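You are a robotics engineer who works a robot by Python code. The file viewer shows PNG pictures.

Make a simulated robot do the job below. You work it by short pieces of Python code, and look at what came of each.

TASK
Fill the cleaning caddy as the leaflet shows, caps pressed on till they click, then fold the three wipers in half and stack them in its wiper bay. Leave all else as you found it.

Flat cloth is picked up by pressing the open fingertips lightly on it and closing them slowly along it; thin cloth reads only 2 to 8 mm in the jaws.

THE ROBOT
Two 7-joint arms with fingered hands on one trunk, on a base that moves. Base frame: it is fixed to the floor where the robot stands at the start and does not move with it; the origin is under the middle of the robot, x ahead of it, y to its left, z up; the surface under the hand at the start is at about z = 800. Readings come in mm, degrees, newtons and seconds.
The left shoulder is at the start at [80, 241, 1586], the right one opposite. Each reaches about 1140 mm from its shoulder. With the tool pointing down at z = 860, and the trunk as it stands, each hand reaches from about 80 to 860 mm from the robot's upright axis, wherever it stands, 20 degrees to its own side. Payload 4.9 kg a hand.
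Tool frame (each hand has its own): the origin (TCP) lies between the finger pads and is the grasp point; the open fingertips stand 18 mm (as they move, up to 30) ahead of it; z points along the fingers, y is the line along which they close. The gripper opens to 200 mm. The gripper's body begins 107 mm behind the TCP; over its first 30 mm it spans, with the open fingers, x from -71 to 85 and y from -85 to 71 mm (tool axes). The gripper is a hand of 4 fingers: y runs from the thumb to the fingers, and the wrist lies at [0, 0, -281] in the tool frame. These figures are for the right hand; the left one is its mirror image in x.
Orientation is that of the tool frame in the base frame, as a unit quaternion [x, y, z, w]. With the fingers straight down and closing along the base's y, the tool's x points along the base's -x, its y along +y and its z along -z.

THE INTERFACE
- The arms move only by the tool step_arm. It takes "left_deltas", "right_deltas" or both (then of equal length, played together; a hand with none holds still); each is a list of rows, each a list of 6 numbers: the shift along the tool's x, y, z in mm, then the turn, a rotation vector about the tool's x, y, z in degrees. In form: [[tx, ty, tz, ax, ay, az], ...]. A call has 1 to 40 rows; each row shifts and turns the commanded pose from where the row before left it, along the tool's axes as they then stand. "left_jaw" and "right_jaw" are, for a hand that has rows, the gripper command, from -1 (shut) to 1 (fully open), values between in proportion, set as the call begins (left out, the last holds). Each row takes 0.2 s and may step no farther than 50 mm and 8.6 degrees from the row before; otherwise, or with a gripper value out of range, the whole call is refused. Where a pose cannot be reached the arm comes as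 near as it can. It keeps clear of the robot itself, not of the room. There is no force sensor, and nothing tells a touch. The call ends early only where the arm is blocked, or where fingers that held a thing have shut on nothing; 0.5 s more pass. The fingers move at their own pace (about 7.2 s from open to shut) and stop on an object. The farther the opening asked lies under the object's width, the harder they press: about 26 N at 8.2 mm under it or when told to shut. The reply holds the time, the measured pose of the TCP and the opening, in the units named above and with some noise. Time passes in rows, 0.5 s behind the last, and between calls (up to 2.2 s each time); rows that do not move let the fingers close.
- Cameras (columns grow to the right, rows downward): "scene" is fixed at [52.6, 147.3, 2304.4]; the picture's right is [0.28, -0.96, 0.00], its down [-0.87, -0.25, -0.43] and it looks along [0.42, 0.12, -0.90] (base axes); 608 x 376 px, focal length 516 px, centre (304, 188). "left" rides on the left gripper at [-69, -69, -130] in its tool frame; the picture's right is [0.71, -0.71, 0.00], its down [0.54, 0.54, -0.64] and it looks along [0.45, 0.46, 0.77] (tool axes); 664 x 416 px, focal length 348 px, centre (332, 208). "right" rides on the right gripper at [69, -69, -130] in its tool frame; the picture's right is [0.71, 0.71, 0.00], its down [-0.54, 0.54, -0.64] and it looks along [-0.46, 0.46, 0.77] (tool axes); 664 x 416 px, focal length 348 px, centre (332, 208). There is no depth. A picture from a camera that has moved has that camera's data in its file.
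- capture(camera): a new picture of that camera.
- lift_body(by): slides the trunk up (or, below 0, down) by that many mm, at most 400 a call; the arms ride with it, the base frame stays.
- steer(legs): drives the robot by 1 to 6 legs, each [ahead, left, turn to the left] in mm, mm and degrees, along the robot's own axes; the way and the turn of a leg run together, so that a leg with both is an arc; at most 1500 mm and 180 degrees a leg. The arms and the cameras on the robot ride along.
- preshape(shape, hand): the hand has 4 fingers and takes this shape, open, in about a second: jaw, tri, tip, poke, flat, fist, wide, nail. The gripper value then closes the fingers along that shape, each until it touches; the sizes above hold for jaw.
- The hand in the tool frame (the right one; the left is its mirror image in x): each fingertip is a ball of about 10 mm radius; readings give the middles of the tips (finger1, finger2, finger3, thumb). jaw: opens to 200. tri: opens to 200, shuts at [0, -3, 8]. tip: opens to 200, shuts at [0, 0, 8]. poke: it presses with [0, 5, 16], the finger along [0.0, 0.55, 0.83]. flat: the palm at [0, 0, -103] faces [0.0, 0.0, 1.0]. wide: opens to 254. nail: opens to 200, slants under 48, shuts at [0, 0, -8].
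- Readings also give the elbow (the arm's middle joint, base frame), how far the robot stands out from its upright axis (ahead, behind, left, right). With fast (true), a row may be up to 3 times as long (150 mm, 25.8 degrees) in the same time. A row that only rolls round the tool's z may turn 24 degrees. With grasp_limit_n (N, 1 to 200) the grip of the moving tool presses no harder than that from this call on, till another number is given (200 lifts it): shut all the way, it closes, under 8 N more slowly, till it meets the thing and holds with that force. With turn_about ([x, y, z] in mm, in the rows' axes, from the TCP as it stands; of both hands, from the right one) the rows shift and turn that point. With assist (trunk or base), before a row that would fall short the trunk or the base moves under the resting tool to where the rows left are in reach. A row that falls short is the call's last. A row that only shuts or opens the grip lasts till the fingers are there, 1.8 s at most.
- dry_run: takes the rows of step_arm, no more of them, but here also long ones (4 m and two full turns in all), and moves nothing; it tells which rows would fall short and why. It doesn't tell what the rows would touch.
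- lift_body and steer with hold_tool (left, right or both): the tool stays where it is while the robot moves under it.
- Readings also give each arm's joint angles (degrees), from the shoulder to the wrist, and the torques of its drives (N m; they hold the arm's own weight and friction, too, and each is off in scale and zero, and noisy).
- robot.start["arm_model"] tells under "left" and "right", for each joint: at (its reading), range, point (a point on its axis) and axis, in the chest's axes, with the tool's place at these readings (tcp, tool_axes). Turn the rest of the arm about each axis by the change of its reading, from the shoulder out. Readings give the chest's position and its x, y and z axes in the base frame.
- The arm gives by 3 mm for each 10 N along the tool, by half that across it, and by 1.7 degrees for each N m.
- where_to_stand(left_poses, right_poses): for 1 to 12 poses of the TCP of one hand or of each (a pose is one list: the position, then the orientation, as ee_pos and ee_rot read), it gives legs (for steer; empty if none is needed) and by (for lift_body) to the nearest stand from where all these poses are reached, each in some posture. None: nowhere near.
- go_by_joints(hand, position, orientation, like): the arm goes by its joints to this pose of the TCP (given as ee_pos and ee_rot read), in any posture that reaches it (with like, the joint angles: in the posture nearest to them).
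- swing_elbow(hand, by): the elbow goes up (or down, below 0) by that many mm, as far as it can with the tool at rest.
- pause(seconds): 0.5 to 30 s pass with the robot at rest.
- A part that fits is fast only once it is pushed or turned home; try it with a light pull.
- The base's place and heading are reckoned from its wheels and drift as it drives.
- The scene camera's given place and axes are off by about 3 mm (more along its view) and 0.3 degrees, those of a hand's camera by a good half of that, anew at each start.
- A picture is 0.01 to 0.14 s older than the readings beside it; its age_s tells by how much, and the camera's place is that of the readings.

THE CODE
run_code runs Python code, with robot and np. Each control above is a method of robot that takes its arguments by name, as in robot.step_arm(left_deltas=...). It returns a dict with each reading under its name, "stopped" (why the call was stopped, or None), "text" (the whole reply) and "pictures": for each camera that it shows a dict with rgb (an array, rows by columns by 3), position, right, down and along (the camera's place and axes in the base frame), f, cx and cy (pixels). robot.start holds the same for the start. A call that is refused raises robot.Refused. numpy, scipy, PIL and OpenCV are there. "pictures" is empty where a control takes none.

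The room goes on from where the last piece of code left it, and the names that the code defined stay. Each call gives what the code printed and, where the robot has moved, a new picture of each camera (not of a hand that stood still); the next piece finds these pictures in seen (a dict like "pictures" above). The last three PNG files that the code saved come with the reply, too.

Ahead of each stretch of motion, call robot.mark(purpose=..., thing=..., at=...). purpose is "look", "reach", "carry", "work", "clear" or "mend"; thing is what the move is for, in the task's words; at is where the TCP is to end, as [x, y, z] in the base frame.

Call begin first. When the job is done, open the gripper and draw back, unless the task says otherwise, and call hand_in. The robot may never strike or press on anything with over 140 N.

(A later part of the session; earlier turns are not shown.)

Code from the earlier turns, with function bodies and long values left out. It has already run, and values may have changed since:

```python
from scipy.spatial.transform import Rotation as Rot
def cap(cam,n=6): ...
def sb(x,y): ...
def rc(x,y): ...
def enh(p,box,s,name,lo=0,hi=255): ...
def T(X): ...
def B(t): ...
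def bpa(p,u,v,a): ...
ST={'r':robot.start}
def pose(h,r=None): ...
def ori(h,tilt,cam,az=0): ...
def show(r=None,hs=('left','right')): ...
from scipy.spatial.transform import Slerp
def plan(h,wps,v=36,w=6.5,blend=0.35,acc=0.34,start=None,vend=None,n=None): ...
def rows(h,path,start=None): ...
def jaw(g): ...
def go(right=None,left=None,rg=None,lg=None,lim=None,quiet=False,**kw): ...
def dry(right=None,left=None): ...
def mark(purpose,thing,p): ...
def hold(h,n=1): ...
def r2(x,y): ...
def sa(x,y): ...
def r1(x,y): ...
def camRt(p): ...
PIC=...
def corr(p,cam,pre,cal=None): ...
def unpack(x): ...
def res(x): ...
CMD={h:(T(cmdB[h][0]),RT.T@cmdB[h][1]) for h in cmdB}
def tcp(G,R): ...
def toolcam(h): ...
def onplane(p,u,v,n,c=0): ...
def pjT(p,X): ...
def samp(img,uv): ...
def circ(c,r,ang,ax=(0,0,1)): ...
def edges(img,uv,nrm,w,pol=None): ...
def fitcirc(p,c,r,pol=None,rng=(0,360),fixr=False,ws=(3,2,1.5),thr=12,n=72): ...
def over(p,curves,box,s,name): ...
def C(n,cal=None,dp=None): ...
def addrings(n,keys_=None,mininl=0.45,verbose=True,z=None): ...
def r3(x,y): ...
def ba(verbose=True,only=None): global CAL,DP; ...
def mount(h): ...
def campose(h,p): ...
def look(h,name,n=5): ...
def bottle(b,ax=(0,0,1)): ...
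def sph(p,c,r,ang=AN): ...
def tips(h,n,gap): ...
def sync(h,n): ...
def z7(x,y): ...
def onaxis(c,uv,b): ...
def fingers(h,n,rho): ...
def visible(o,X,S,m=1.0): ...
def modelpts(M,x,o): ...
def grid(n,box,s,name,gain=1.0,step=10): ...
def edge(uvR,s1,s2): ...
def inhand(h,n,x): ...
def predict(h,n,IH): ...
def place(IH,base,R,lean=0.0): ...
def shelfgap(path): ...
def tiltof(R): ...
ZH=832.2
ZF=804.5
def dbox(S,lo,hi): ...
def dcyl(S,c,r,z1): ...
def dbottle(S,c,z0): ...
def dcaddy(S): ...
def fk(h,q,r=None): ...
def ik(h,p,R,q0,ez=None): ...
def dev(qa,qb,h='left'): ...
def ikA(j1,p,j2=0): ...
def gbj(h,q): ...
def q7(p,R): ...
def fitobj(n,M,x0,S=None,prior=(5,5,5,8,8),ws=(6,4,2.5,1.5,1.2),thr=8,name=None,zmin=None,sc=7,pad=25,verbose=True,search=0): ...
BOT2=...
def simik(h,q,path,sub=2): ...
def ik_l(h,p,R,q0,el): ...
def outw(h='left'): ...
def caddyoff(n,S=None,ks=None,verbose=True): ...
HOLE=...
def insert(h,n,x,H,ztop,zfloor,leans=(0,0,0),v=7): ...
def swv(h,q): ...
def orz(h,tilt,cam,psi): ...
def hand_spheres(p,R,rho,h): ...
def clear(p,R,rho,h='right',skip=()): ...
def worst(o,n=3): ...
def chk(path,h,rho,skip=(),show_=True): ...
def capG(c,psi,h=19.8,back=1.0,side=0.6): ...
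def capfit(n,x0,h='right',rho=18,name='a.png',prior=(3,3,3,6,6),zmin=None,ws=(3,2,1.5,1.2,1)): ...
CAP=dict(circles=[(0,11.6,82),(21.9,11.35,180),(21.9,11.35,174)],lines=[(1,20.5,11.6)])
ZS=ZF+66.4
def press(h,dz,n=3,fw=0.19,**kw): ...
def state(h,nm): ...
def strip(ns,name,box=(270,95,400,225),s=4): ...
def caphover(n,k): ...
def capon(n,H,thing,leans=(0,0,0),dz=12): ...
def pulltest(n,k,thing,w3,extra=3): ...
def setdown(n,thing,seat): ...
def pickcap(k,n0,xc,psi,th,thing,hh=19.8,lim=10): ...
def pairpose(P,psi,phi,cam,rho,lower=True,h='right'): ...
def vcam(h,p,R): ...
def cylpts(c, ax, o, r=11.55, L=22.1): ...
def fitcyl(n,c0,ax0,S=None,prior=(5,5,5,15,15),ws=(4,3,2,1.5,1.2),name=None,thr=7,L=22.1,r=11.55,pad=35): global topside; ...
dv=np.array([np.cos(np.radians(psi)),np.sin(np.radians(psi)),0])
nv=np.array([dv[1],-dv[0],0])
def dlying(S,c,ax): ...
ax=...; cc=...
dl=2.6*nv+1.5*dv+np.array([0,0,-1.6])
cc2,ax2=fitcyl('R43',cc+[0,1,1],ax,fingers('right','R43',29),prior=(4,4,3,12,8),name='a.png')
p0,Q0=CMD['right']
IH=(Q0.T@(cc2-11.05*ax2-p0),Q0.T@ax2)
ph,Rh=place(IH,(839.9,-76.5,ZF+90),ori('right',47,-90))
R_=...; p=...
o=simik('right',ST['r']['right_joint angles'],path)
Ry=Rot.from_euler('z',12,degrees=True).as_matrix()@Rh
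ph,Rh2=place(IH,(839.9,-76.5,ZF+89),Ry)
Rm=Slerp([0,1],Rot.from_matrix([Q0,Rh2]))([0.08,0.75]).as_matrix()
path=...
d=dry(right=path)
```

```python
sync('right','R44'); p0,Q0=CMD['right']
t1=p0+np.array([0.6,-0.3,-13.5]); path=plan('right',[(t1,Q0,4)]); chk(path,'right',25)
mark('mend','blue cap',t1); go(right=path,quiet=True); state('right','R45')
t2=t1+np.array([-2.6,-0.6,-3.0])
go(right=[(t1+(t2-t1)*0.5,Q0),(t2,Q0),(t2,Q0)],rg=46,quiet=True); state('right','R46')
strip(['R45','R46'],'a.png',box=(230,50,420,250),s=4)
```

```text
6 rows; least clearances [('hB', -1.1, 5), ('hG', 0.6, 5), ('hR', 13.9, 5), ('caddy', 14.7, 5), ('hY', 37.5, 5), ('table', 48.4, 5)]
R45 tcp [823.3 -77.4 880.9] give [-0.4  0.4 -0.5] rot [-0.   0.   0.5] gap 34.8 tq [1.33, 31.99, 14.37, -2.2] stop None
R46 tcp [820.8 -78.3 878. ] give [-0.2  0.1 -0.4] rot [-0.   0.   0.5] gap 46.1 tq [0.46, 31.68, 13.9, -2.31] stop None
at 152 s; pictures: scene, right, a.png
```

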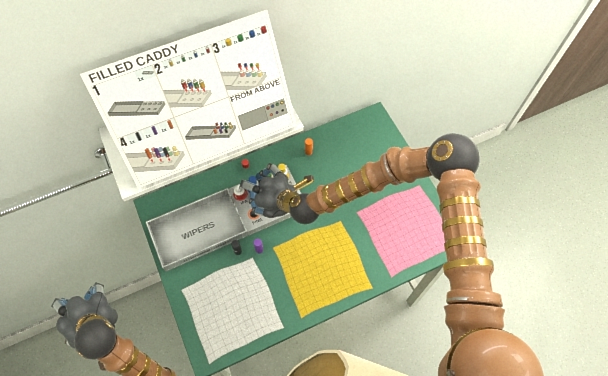

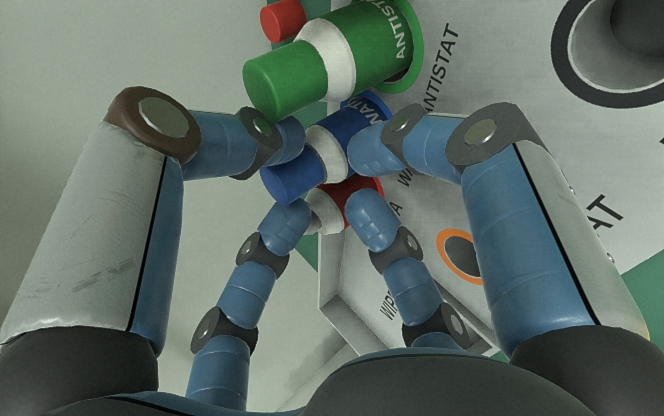

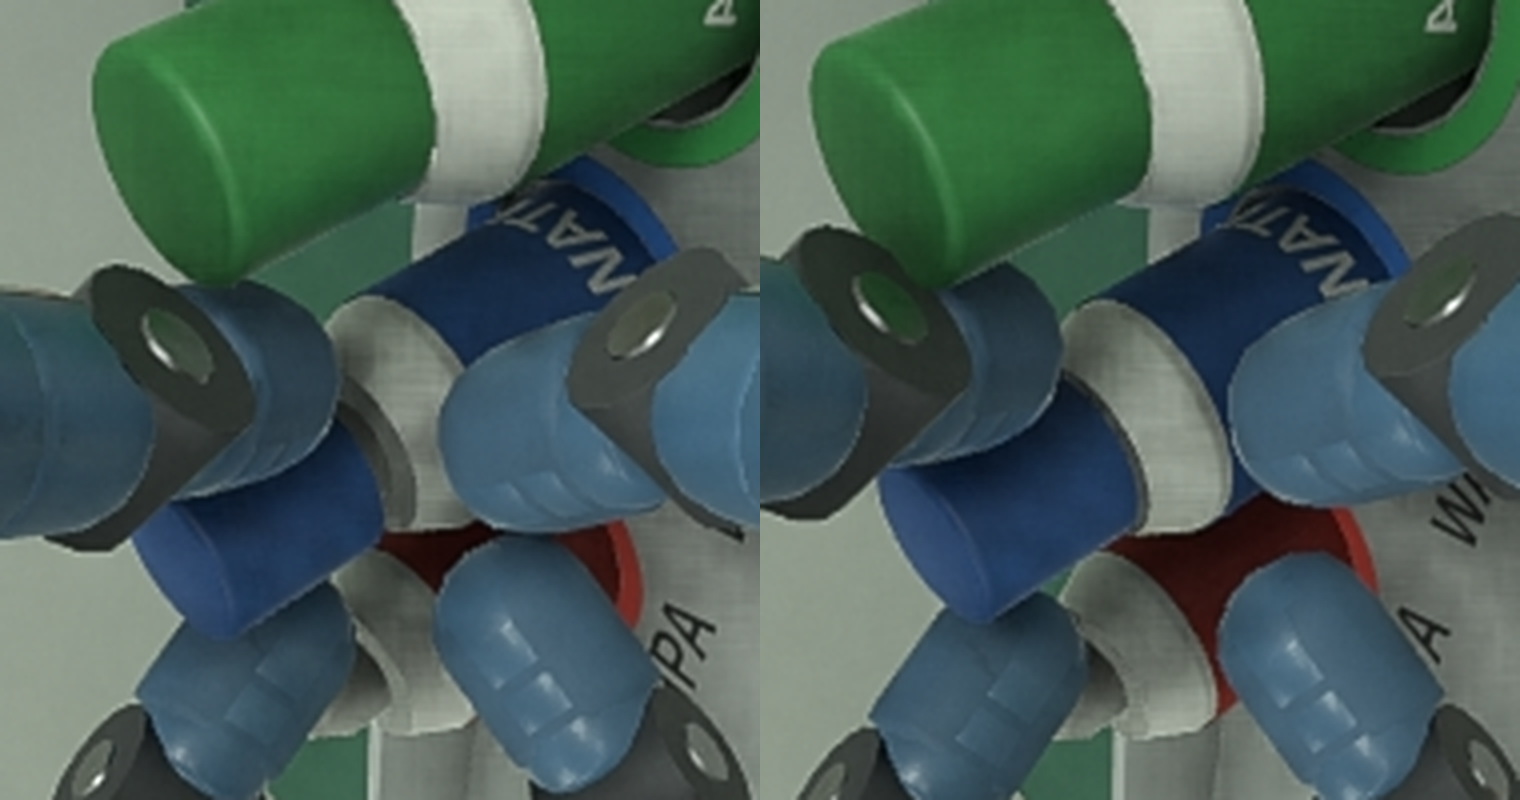

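```python
sync('right','R46'); p0,Q0=CMD['right']
xb=fitobj('R46',BOT2,(841,-76.5,ZF+1,0,0),fingers('right','R46',33),prior=(2,2,1,1.5,1.5),zmin=ZH+1,ws=(3,2,1.5,1.2)); caddyoff('R46',fingers('right','R46',33))
R26r=ori('right',26,-90); Rm=Slerp([0,1],Rot.from_matrix([Q0,R26r]))([0.15,0.8]).as_matrix()
Gp=np.array([839.8,-77.0,ZS+2+18])
CAPPED={'hY','hG','hB'}
path=plan('right',[(p0+[2,0,16],Q0,6),(tcp((834,-77,912),Rm[0]),Rm[0],12),(tcp(Gp+[0,0,20],Rm[1]),Rm[1]),(tcp(Gp,R26r),R26r,6)],w=6)
m=chk(path,'right',31); print([worst(clear(p,R,31),1)[0] for p,R in path]); d=dry(right=path); o=simik('right',ST['r']['right_joint angles'],path); print(o[-1][0].round(0),o[-1][1].round(0))
```

```text
R46 pose [839.7  -75.59 798.08   8.58   8.18] sd [1.54 1.32 0.92 0.84 1.14] pts 65 / 206 inl 48 med 0.27
R46 caddy shift [1.77 1.3  0.21] sd [0.07 0.13 0.13] {'hY': 0, 'hG': 49, 'hB': 15, 'hR': 9, 'hK': 10, 'hP': 0, 'hO': 46} med 0.18
13 rows; least clearances [('hG', -1.5, 0), ('hB', -0.6, 0), ('caddy', 9.8, 0), ('hR', 13.2, 0), ('shelf', 26.0, 11), ('hY', 34.8, 0)]
[('hG', -1.5), ('hB', -0.4), ('hB', 0.5), ('hB', 5.3), ('hB', 7.8), ('hB', 7.4), ('hB', 7.7), ('hB', 8.1), ('hB', 7.9), ('hB', 7.4), ('hB', 7.5), ('hB', 7.6), ('hB', 7.6)]
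every row is in reach
right fingertips at the last pose, as now bent (base frame): [[692.0, 455.0, 888.0], [672.0, 480.0, 888.0], [695.0, 507.0, 901.0], [724.0, 474.0, 902.0]]
[  10.  112. -144.   90.   84.  -32.  -49.] [ 505. -293. 1443.]
at 152 s; pictures: scene
```

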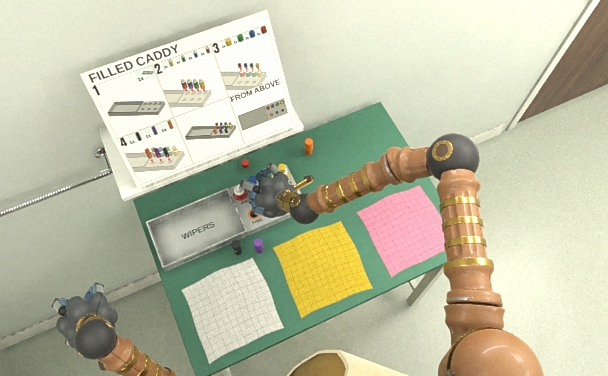

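```python
mark('mend','blue cap',tcp(Gp,R26r))
go(right=plan('right',[(p0+[1,0,18],Q0,6),(tcp((834,-77,913),Rm[0]),Rm[0],12)]),quiet=True)
r=robot.swing_elbow(hand='right',by=-240); ST['r']=r; show(r,('right',))
look('right','R47'); dd=caddyoff('R47',fingers('right','R47',33)); sync('right','R47')
Gp=np.array([839.9+dd[0]*0.7-0.7,-76.5+dd[1]*0.7-0.5,ZS+2+18])
path=plan('right',[(tcp(Gp+[0,0,20],Rm[1]),Rm[1]),(tcp(Gp,R26r),R26r,6)],w=6); m=chk(path,'right',29); d=dry(right=path)
if 'every row' in d['text'] and m['shelf']>11:
    go(right=path,rg=35)
    c=look('right','R48'); xc=fitobj('R48',CAP,(840,-76.5,ZS+2,0,0),fingers('right','R48',27.5),prior=(3,3,0.7,0,0),search=3,name='a.png',pad=50,sc=6); caddyoff('R48',fingers('right','R48',28))
    q,Q=campose('right',PIC['R48'][0]); print('G',q+8*Q[:,2])
```

```text
clock 156.3 stopped None chest z 1306.1
right: p [828.6 -80.4 919.7] zax [ 0.681  0.216 -0.699] gap 47.3 wrist [ 637. -141. 1116.] elbow [ 416. -494. 1151.] q [42.0, 70.4, -97.9, 104.4, 31.6, -58.5, -66.7] | err [ 0.1 -1.7  1.1] rot [ 0.4  0.  -0.1]
R47 cam-derived err [ 0.1 -0.1  0.2] [ 0.31  0.12 -0.04]
R47 caddy shift [1.26 0.66 1.26] sd [0.07 0.1  0.2 ] {'hY': 0, 'hG': 32, 'hB': 17, 'hR': 28, 'hK': 15, 'hP': 19, 'hO': 0} med 0.18
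9 rows; least clearances [('hB', 5.5, 5), ('hG', 9.5, 0), ('hR', 13.6, 8), ('shelf', 25.0, 8), ('caddy', 39.7, 8), ('hY', 44.4, 0)]
every row is in reach
right fingertips at the last pose, as now bent (base frame): [[693.0, 447.0, 881.0], [664.0, 483.0, 881.0], [696.0, 509.0, 901.0], [726.0, 474.0, 902.0]]
clock 158.6 stopped None chest z 1306.0
right: p [836.9 -77.9 898.7] zax [ 0.441 -0.004 -0.898] gap 34.3 wrist [ 713.  -77. 1151.] elbow [ 476. -418. 1193.] q [29.2, 75.7, -94.1, 89.9, 51.6, -74.3, -69.3] | err [ 0.4 -1.4  0.6] rot [-0.2 -0.2 -0.2]
R48 cam-derived err [ 0.4  0.2 -0.4] [-0.15 -0.21 -0.1 ]
R48 pose [842.66 -73.75 872.82   0.     0.  ] sd [0.18 0.29 0.36] pts 105 / 130 inl 89 med 0.18
R48 caddy shift [1.42 0.46 0.68] sd [0.06 0.07 0.19] {'hY': 0, 'hG': 41, 'hB': 24, 'hR': 21, 'hK': 22, 'hP': 28, 'hO': 0} med 0.29
G [840.51625345 -76.31347451 890.52649957]
at 159 s; pictures: scene, right, a.png
```

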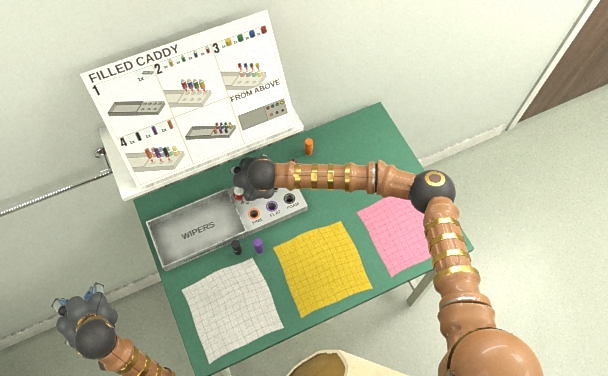

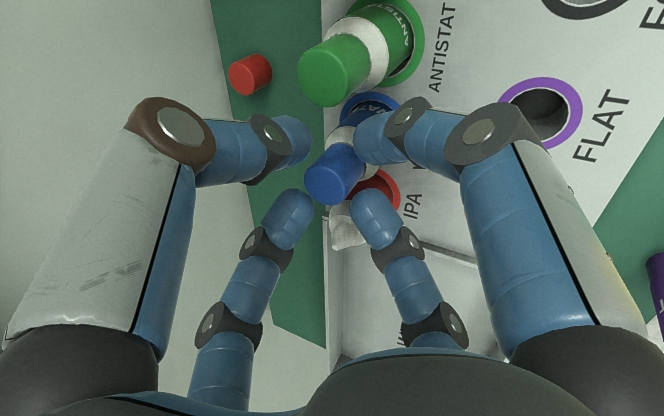

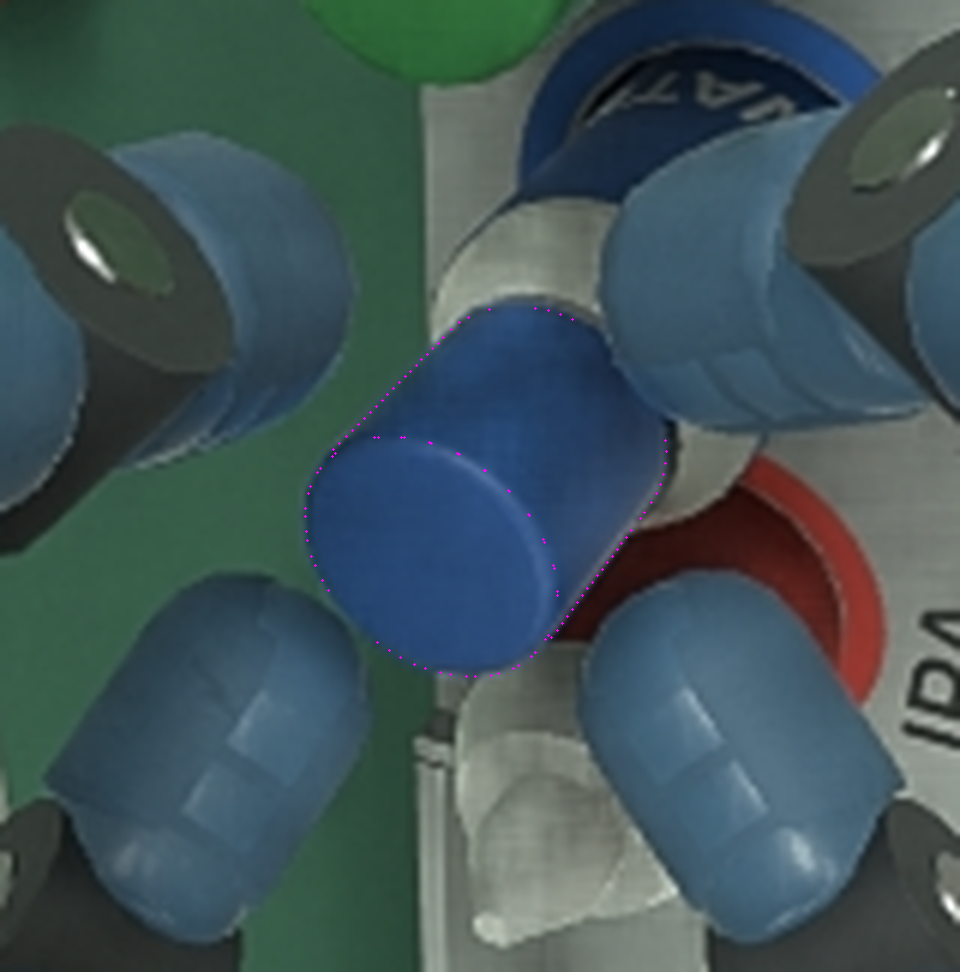

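```python
p,R_=CMD['right']; p=p+np.array([0.8,1.2,0.6]); mark('work','blue cap',p-[0,0,3])
go(right=[(p,R_)]*3,rg=0,lim=18,quiet=True); state('right','R48a'); w3=(p,R_)
press('right',14,n=7,rg=0,lim=200); q=state('right','R48b')
strip(['R48','R48a','R48b'],'b.png',box=(265,85,405,225),s=4)
```

```text
R48a tcp [837.2 -74.8 897.9] give [-0.1  0.5 -0.8] rot [-0.1 -0.2 -0.1] gap 19.5 tq [0.3, 31.48, 16.66, 2.25] stop None
R48b tcp [837.2 -75.3 893.8] give [-2.9  0.1  9.1] rot [-0.1 -0.1 -0. ] gap 20.5 tq [0.57, 23.03, 8.63, -2.32] stop None
at 161 s; pictures: scene, right, b.png
```

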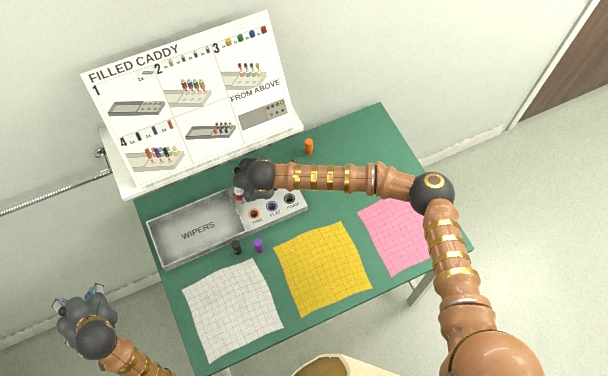

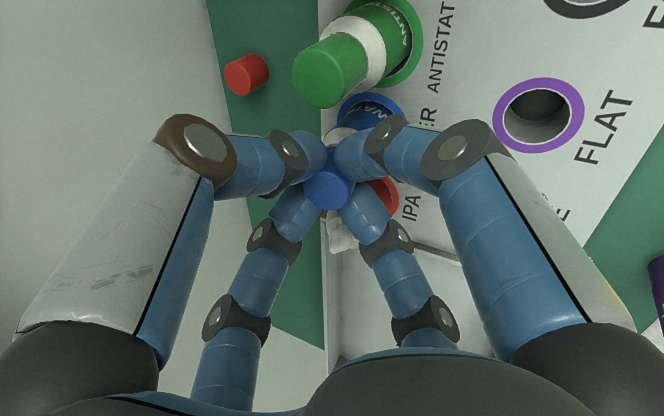

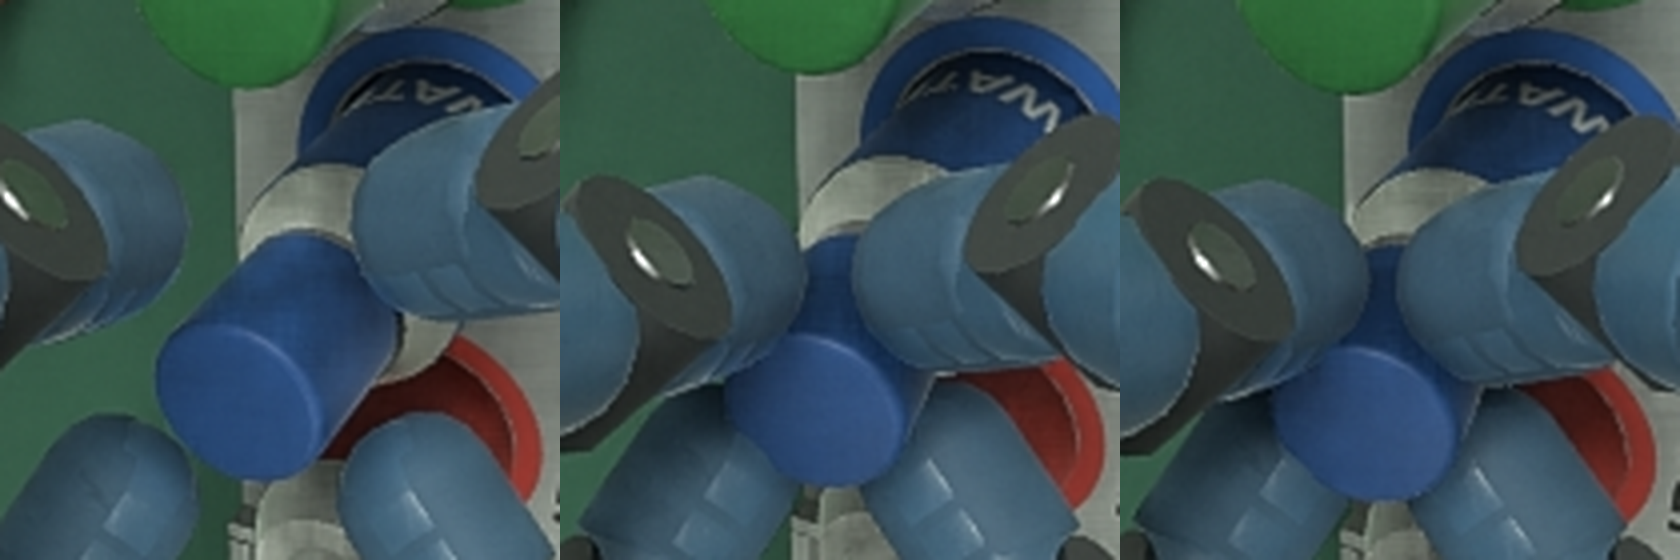

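```python
x=capfit('R48b',np.array([841.5,-74.5,872.5,-3,0]),name=None)
press('right',5,n=3); q=state('right','R48c'); x=capfit('R48c',x,name=None)
strip(['R48b','R48c'],'b.png',box=(285,95,395,220),s=7)
```

```text
R48b pose [843.45 -73.72 873.14  -8.51   0.99] sd [0.36 0.55 0.59 0.7  0.54] pts 71 / 130 inl 51 med 0.32
R48c tcp [837.3 -75.  893.2] give [-3.7  0.3 13.5] rot [ 0.  -0.1  0. ] gap 20.7 tq [1.51, 19.28, 4.86, -4.17] stop None
R48c pose [843.81 -73.9  873.55  -9.2    0.53] sd [0.29 0.46 0.53 0.51 0.43] pts 65 / 130 inl 51 med 0.19
at 162 s; pictures: scene, b.png
```

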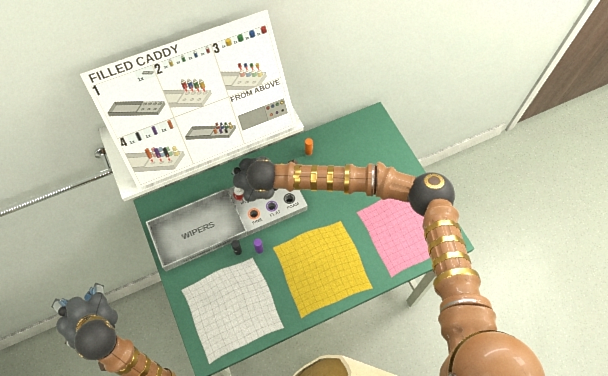

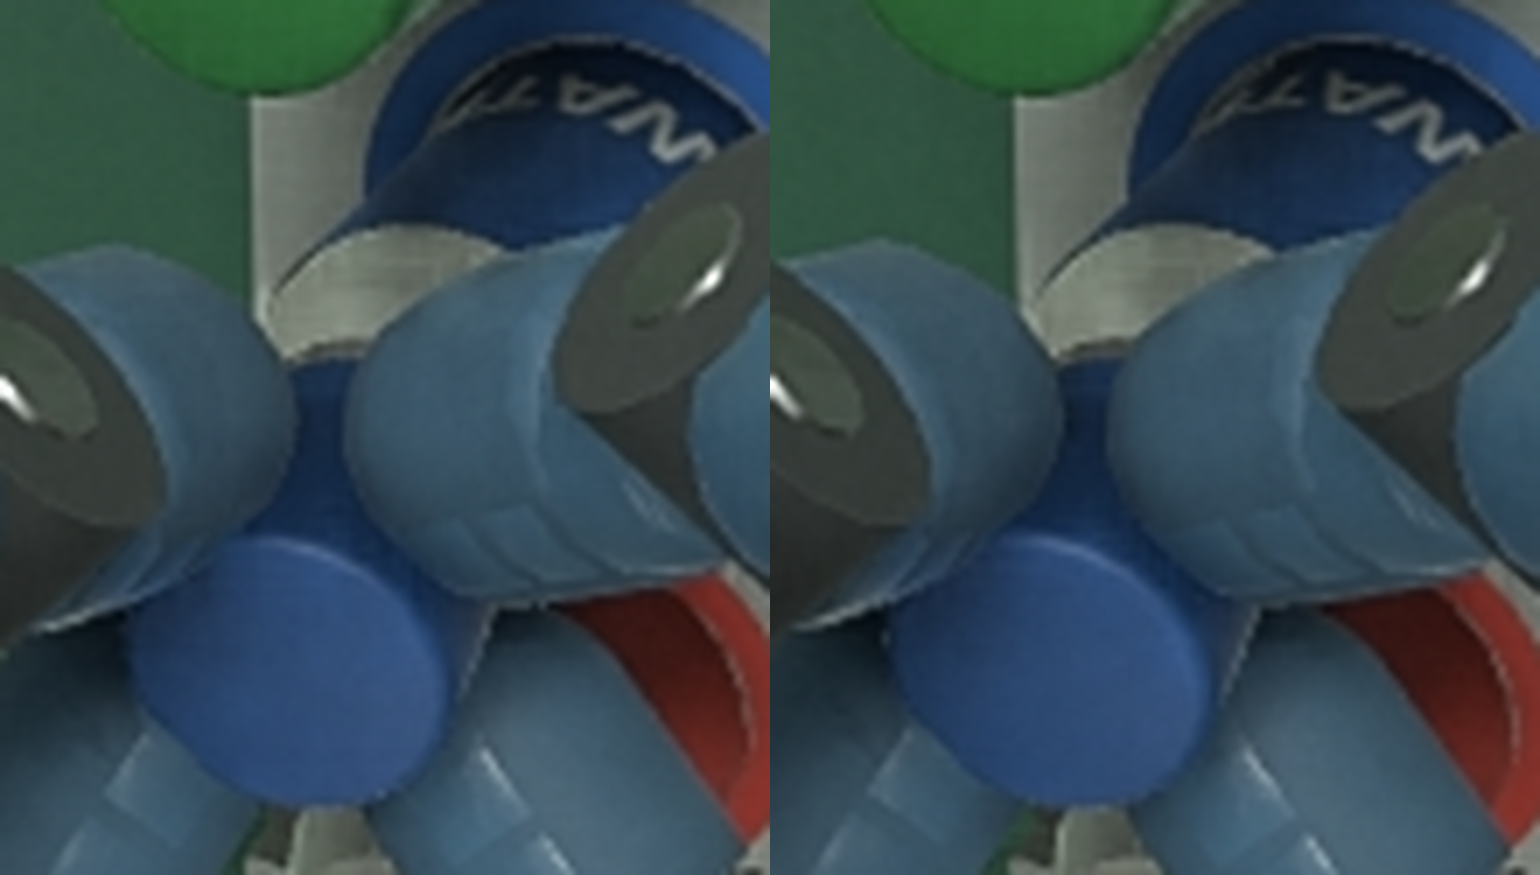

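```python
R_=CMD['right'][1]; t=np.array([836.6,-75.6,897.0]); mark('mend','blue cap',t)
go(right=plan('right',[(t,R_,6)]),quiet=True)
R24r=ori('right',24.5,-90); Gp=np.array([840.3,-75.8,ZS+2+20.3])
path=[(t,R_)]+plan('right',[(tcp(Gp,R24r),R24r,2)]); print(shelfgap(path))
go(right=path,rg=33,lim=10,quiet=True)
c=look('right','R49'); xc=fitobj('R49',CAP,(842,-75,ZS+2,0,0),fingers('right','R49',27),prior=(3,3,0.7,0,0),search=3); xf=capfit('R49',xc,rho=27,ws=(2.5,1.8,1.2,1),prior=(2,2,1,5,5)); caddyoff('R49',fingers('right','R49',27))
q,Q=campose('right',PIC['R49'][0]); print('G',q+8*Q[:,2])
```

```text
[26. 25. 22. 19. 17.]
R49 cam-derived err [-0.4  0.9 -0.3] [-0.1   0.14 -0.01]
R49 pose [843.78 -74.5  873.41   0.     0.  ] sd [0.22 0.34 0.44] pts 96 / 130 inl 82 med 0.17
R49 pose [843.54 -74.66 873.52   0.57   0.13] sd [0.22 0.33 0.38 0.39 0.39] pts 111 / 130 inl 95 med 0.19
R49 caddy shift [2.8  0.39 0.35] sd [0.06 0.07 0.24] {'hY': 0, 'hG': 33, 'hB': 24, 'hR': 18, 'hK': 16, 'hP': 38, 'hO': 0} med 0.36
G [839.92698929 -74.92403533 892.9223427 ]
at 166 s; pictures: scene, right, a.png
```

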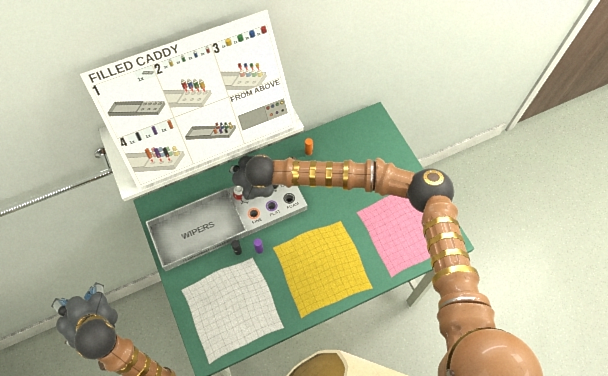

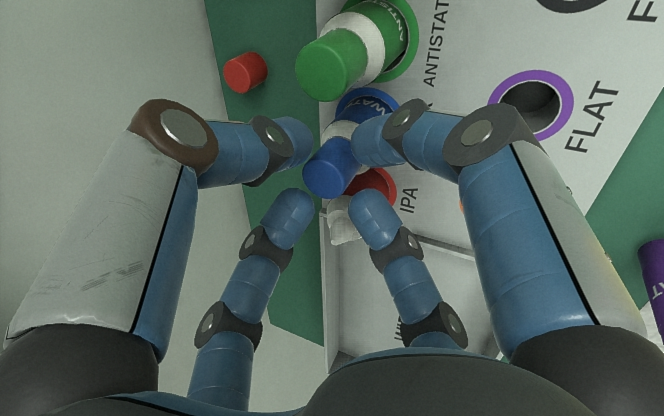

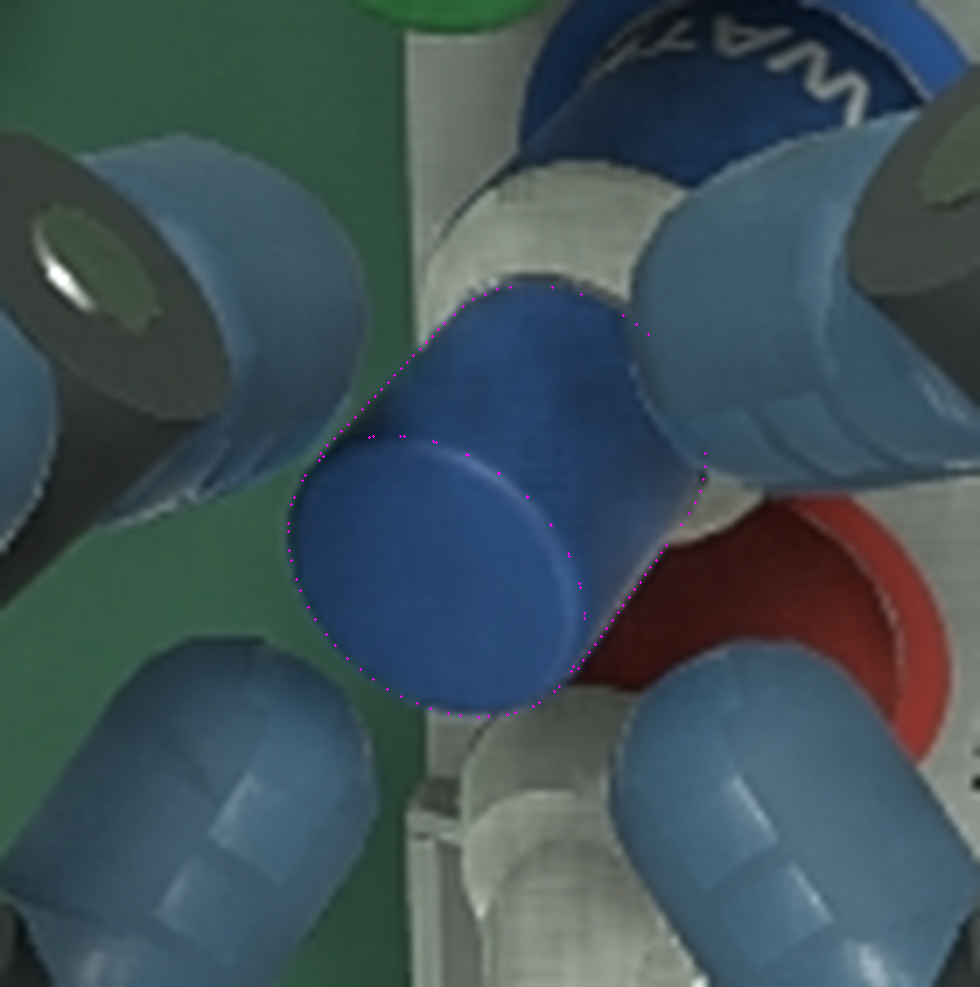

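```python
sync('right','R49'); p,R_=CMD['right']; p=p+np.array([2.9,-0.3,0.2])
go(right=[(p,R_)]*2,quiet=True); go(right=[(p,R_)]*3,rg=0,lim=9,quiet=True); state('right','R49a'); w3=(p,R_)
x=capfit('R49a',xf,ws=(3,2,1.5,1.2,1),prior=(2,2,1,5,5)); print(shelfgap([CMD['right']]))
```

```text
R49a tcp [839.4 -75.9 900.7] give [-0.1 -0.7  0.3] rot [ 0. -0.  0.] gap 19.4 tq [0.83, 31.71, 15.85, 2.08] stop None
R49a pose [843.1  -75.1  873.94   0.25   0.37] sd [0.36 0.55 0.64 0.55 0.58] pts 70 / 130 inl 57 med 0.21
[15.]
at 168 s; pictures: scene, right, a.png
```

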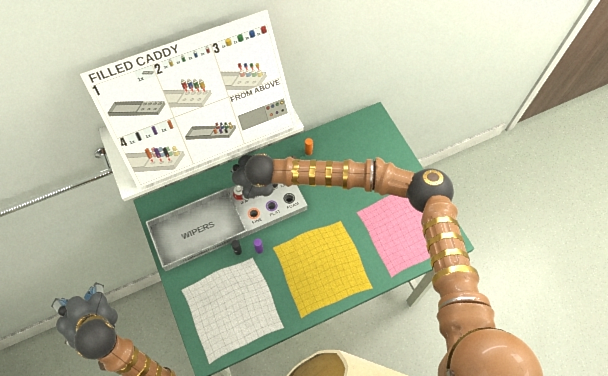

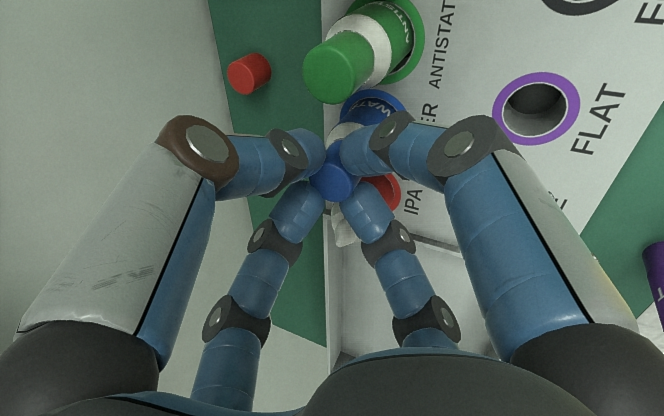

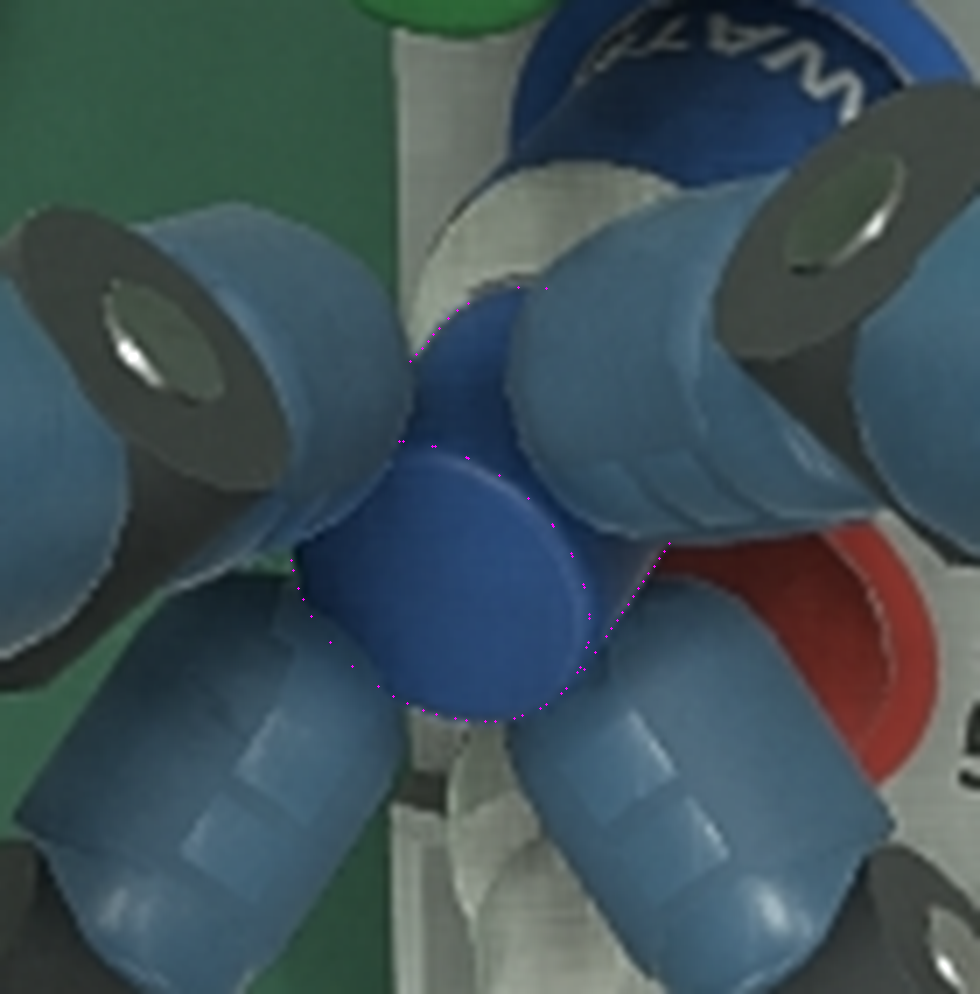

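```python
mark('work','blue cap',p-[0,0,3])
press('right',5,n=3,fw=0.08); press('right',9,n=5,fw=0.1,rg=0,lim=200); q=state('right','R49b'); x=capfit('R49b',x,name=None)
strip(['R49a','R49b'],'b.png',box=(285,95,395,220),s=7)
```

```text
R49b tcp [840.3 -75.8 895.7] give [-0.6 -0.6  9.3] rot [0.1 0.  0. ] gap 19.8 tq [0.6, 21.98, 7.26, -0.91] stop None
R49b pose [843.3  -76.39 874.15  -0.19   0.83] sd [0.31 0.44 0.57 0.49 0.46] pts 71 / 130 inl 58 med 0.17
at 170 s; pictures: scene, right, b.png
```

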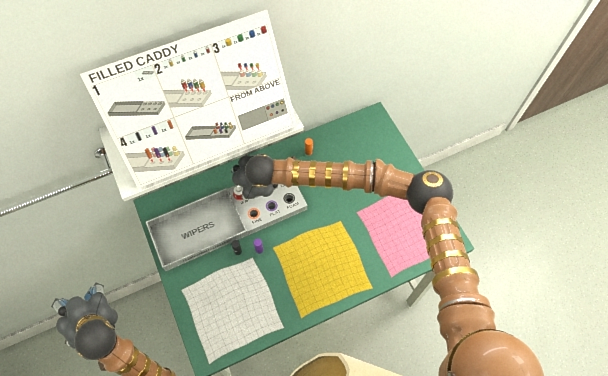

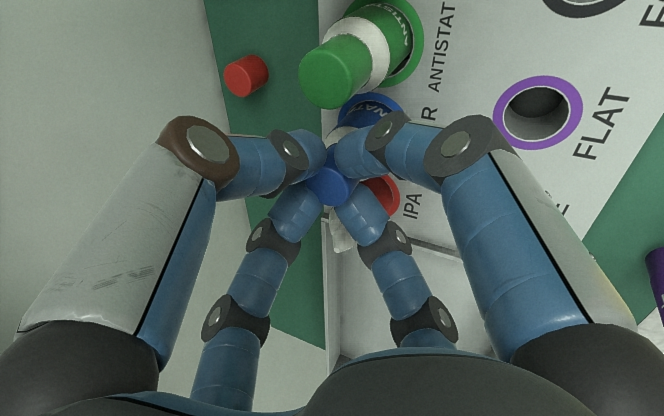

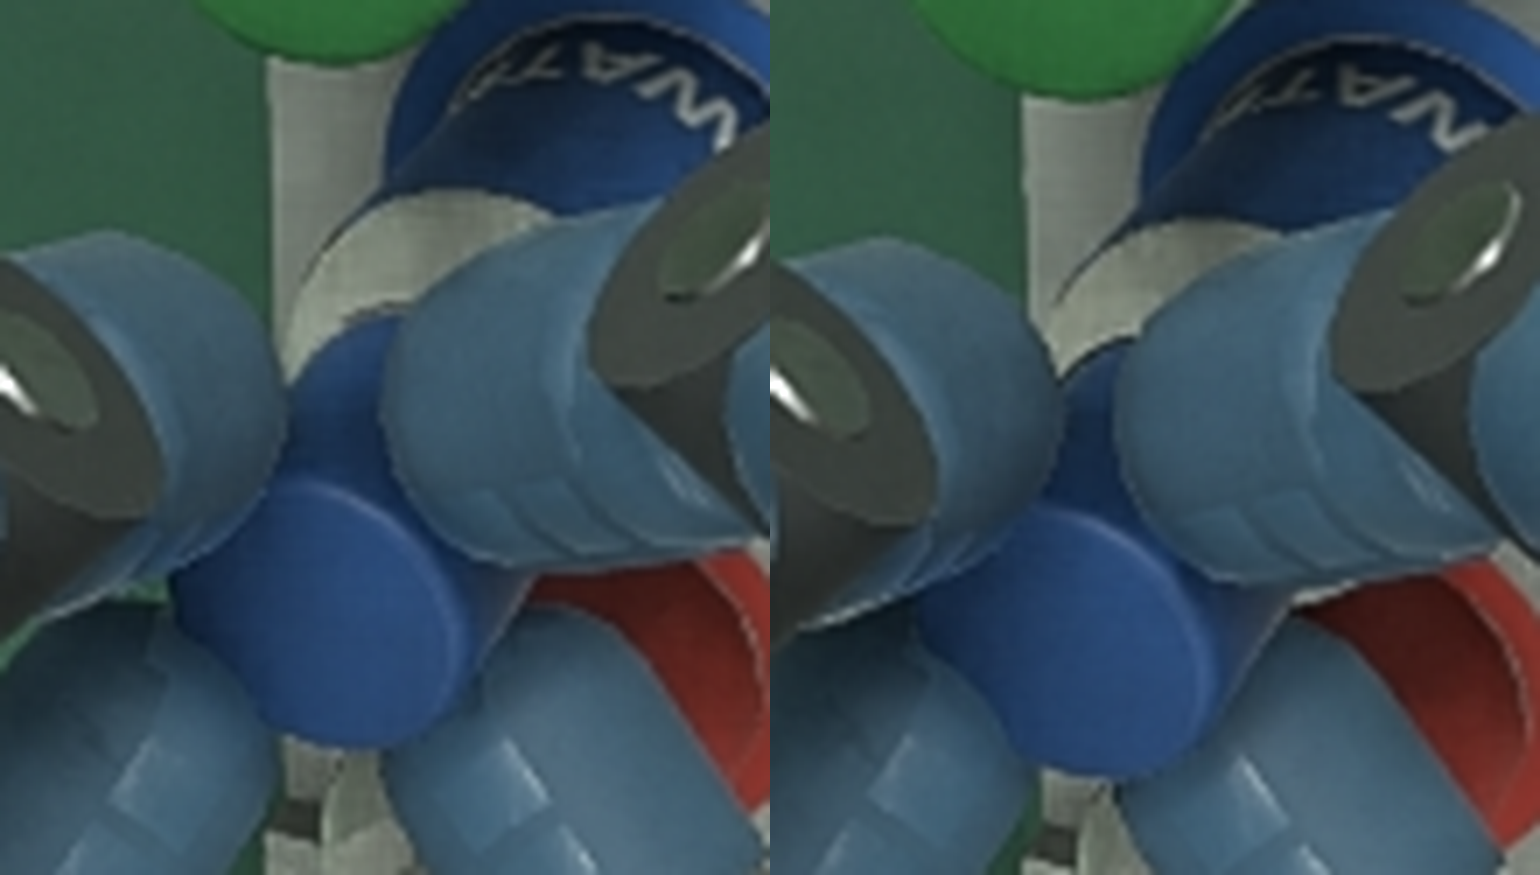

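```python
def pulltest(n,w3,extra=3,fw=0.1):
    if extra: press('right',extra,n=2,fw=fw)
    q=state('right',n+'c'); R_=CMD['right'][1]; tgt=np.array([w3[0][0]+0.3,w3[0][1],q[2]+7.5])
    go(right=plan('right',[(tgt,R_,5)]),quiet=True); state('right',n+'d')
    strip([n+'a',n+'c',n+'d'],'a.png',box=(262,80,412,220),s=4); return np.array([tgt[0],tgt[1],q[2]+1.0])
seat=pulltest('R49',w3)
```

```text
R49c tcp [839.9 -75.7 895. ] give [-1.2 -0.5 11.5] rot [ 0.1  0.1 -0. ] gap 20.2 tq [0.18, 20.57, 6.38, -1.66] stop None
R49d tcp [840. -76. 902.] give [ 0.2 -0.8 -0.4] rot [0.  0.3 0. ] gap 19.9 tq [0.64, 34.12, 17.58, 1.62] stop None
at 173 s; pictures: scene, right, a.png
```

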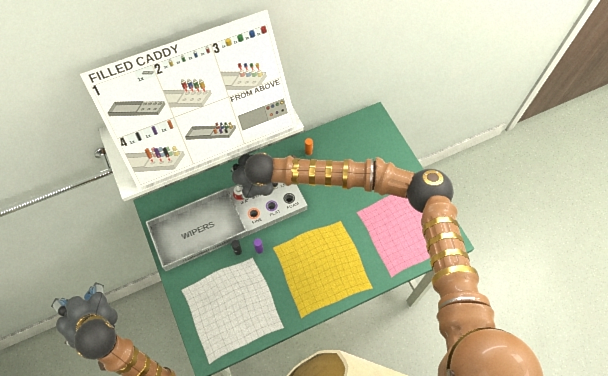

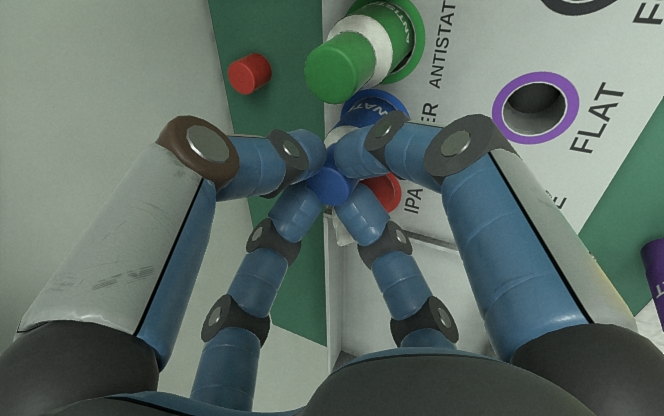

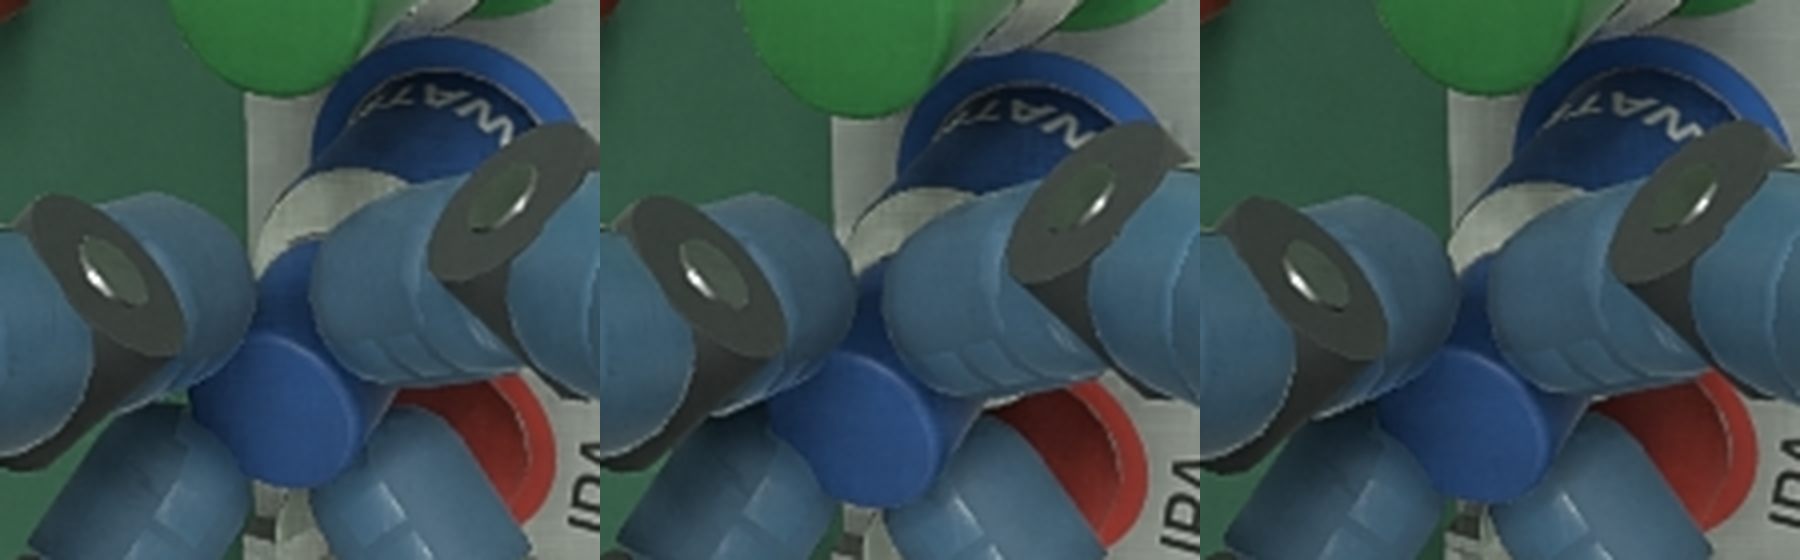

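```python
from PIL import Image
PIC['S50']=(cap('scene'),'scene',True)
c=C('S50'); Image.fromarray(np.clip(c['rgb'],0,255).astype(np.uint8)).resize((1216,752),Image.LANCZOS).save('a.png')
look('right','R50'); c=C('R50'); Image.fromarray(np.clip(c['rgb'],0,255).astype(np.uint8)).resize((1328,832),Image.LANCZOS).save('b.png')
print(ST['r']['text'])
```

```text
R50 cam-derived err [ 0.2 -0.8 -0.4] [0.03 0.35 0.01]
clock: 172.7
left_ee_pos: [190.7, 769.1, 974.8]
left_ee_rot: [0.698, 0.638, 0.3, -0.125]
left_finger_gap: 43.0
left_shape: jaw
left_fingertips: [[-30.3, -0.4, 7.7], [-0.5, 31.3, 7.9], [30.2, -0.2, 7.2], [0.5, -30.6, 7.7]]
left_joint angles: [3.6, 15.8, 19.9, 130.1, -6.0, -106.7, -73.0]
left_joint torques: [0.21, 18.33, 0.66, 10.41, -0.18, 1.58, 0.42]
left_elbow: [15.0, 356.0, 885.0]
right_ee_pos: [694.4, 478.9, 903.1]
right_ee_rot: [-0.66, 0.722, -0.01, 0.208]
right_finger_gap: 19.9
right_shape: jaw
right_fingertips: [[17.2, -1.5, 6.3], [-1.8, 18.1, 5.9], [-18.7, -0.9, 7.5], [0.6, -17.8, 8.3]]
right_joint angles: [28.4, 76.2, -92.8, 87.8, 54.6, -75.1, -71.6]
right_joint torques: [0.64, 34.12, 17.58, 1.62, -1.06, 0.05, -0.15]
right_elbow: [633.0, -10.0, 1196.0]
right joints allow a turn about the tool's z of: [290.0, -110.0]
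trunk travel left (down, up): [-323.0, 517.0]
robot x, y, heading: [1.7, 1.1, 39.6]
stands out: [880.0, 300.0, 530.0, 490.0]
chest position: [4.5, 4.1, 1305.0]
chest axes: [[0.7707, 0.6372, -0.0045], [-0.6372, 0.7707, -0.0003], [0.0033, 0.0031, 1.0]]
at 173 s; pictures: a.png, b.png
```

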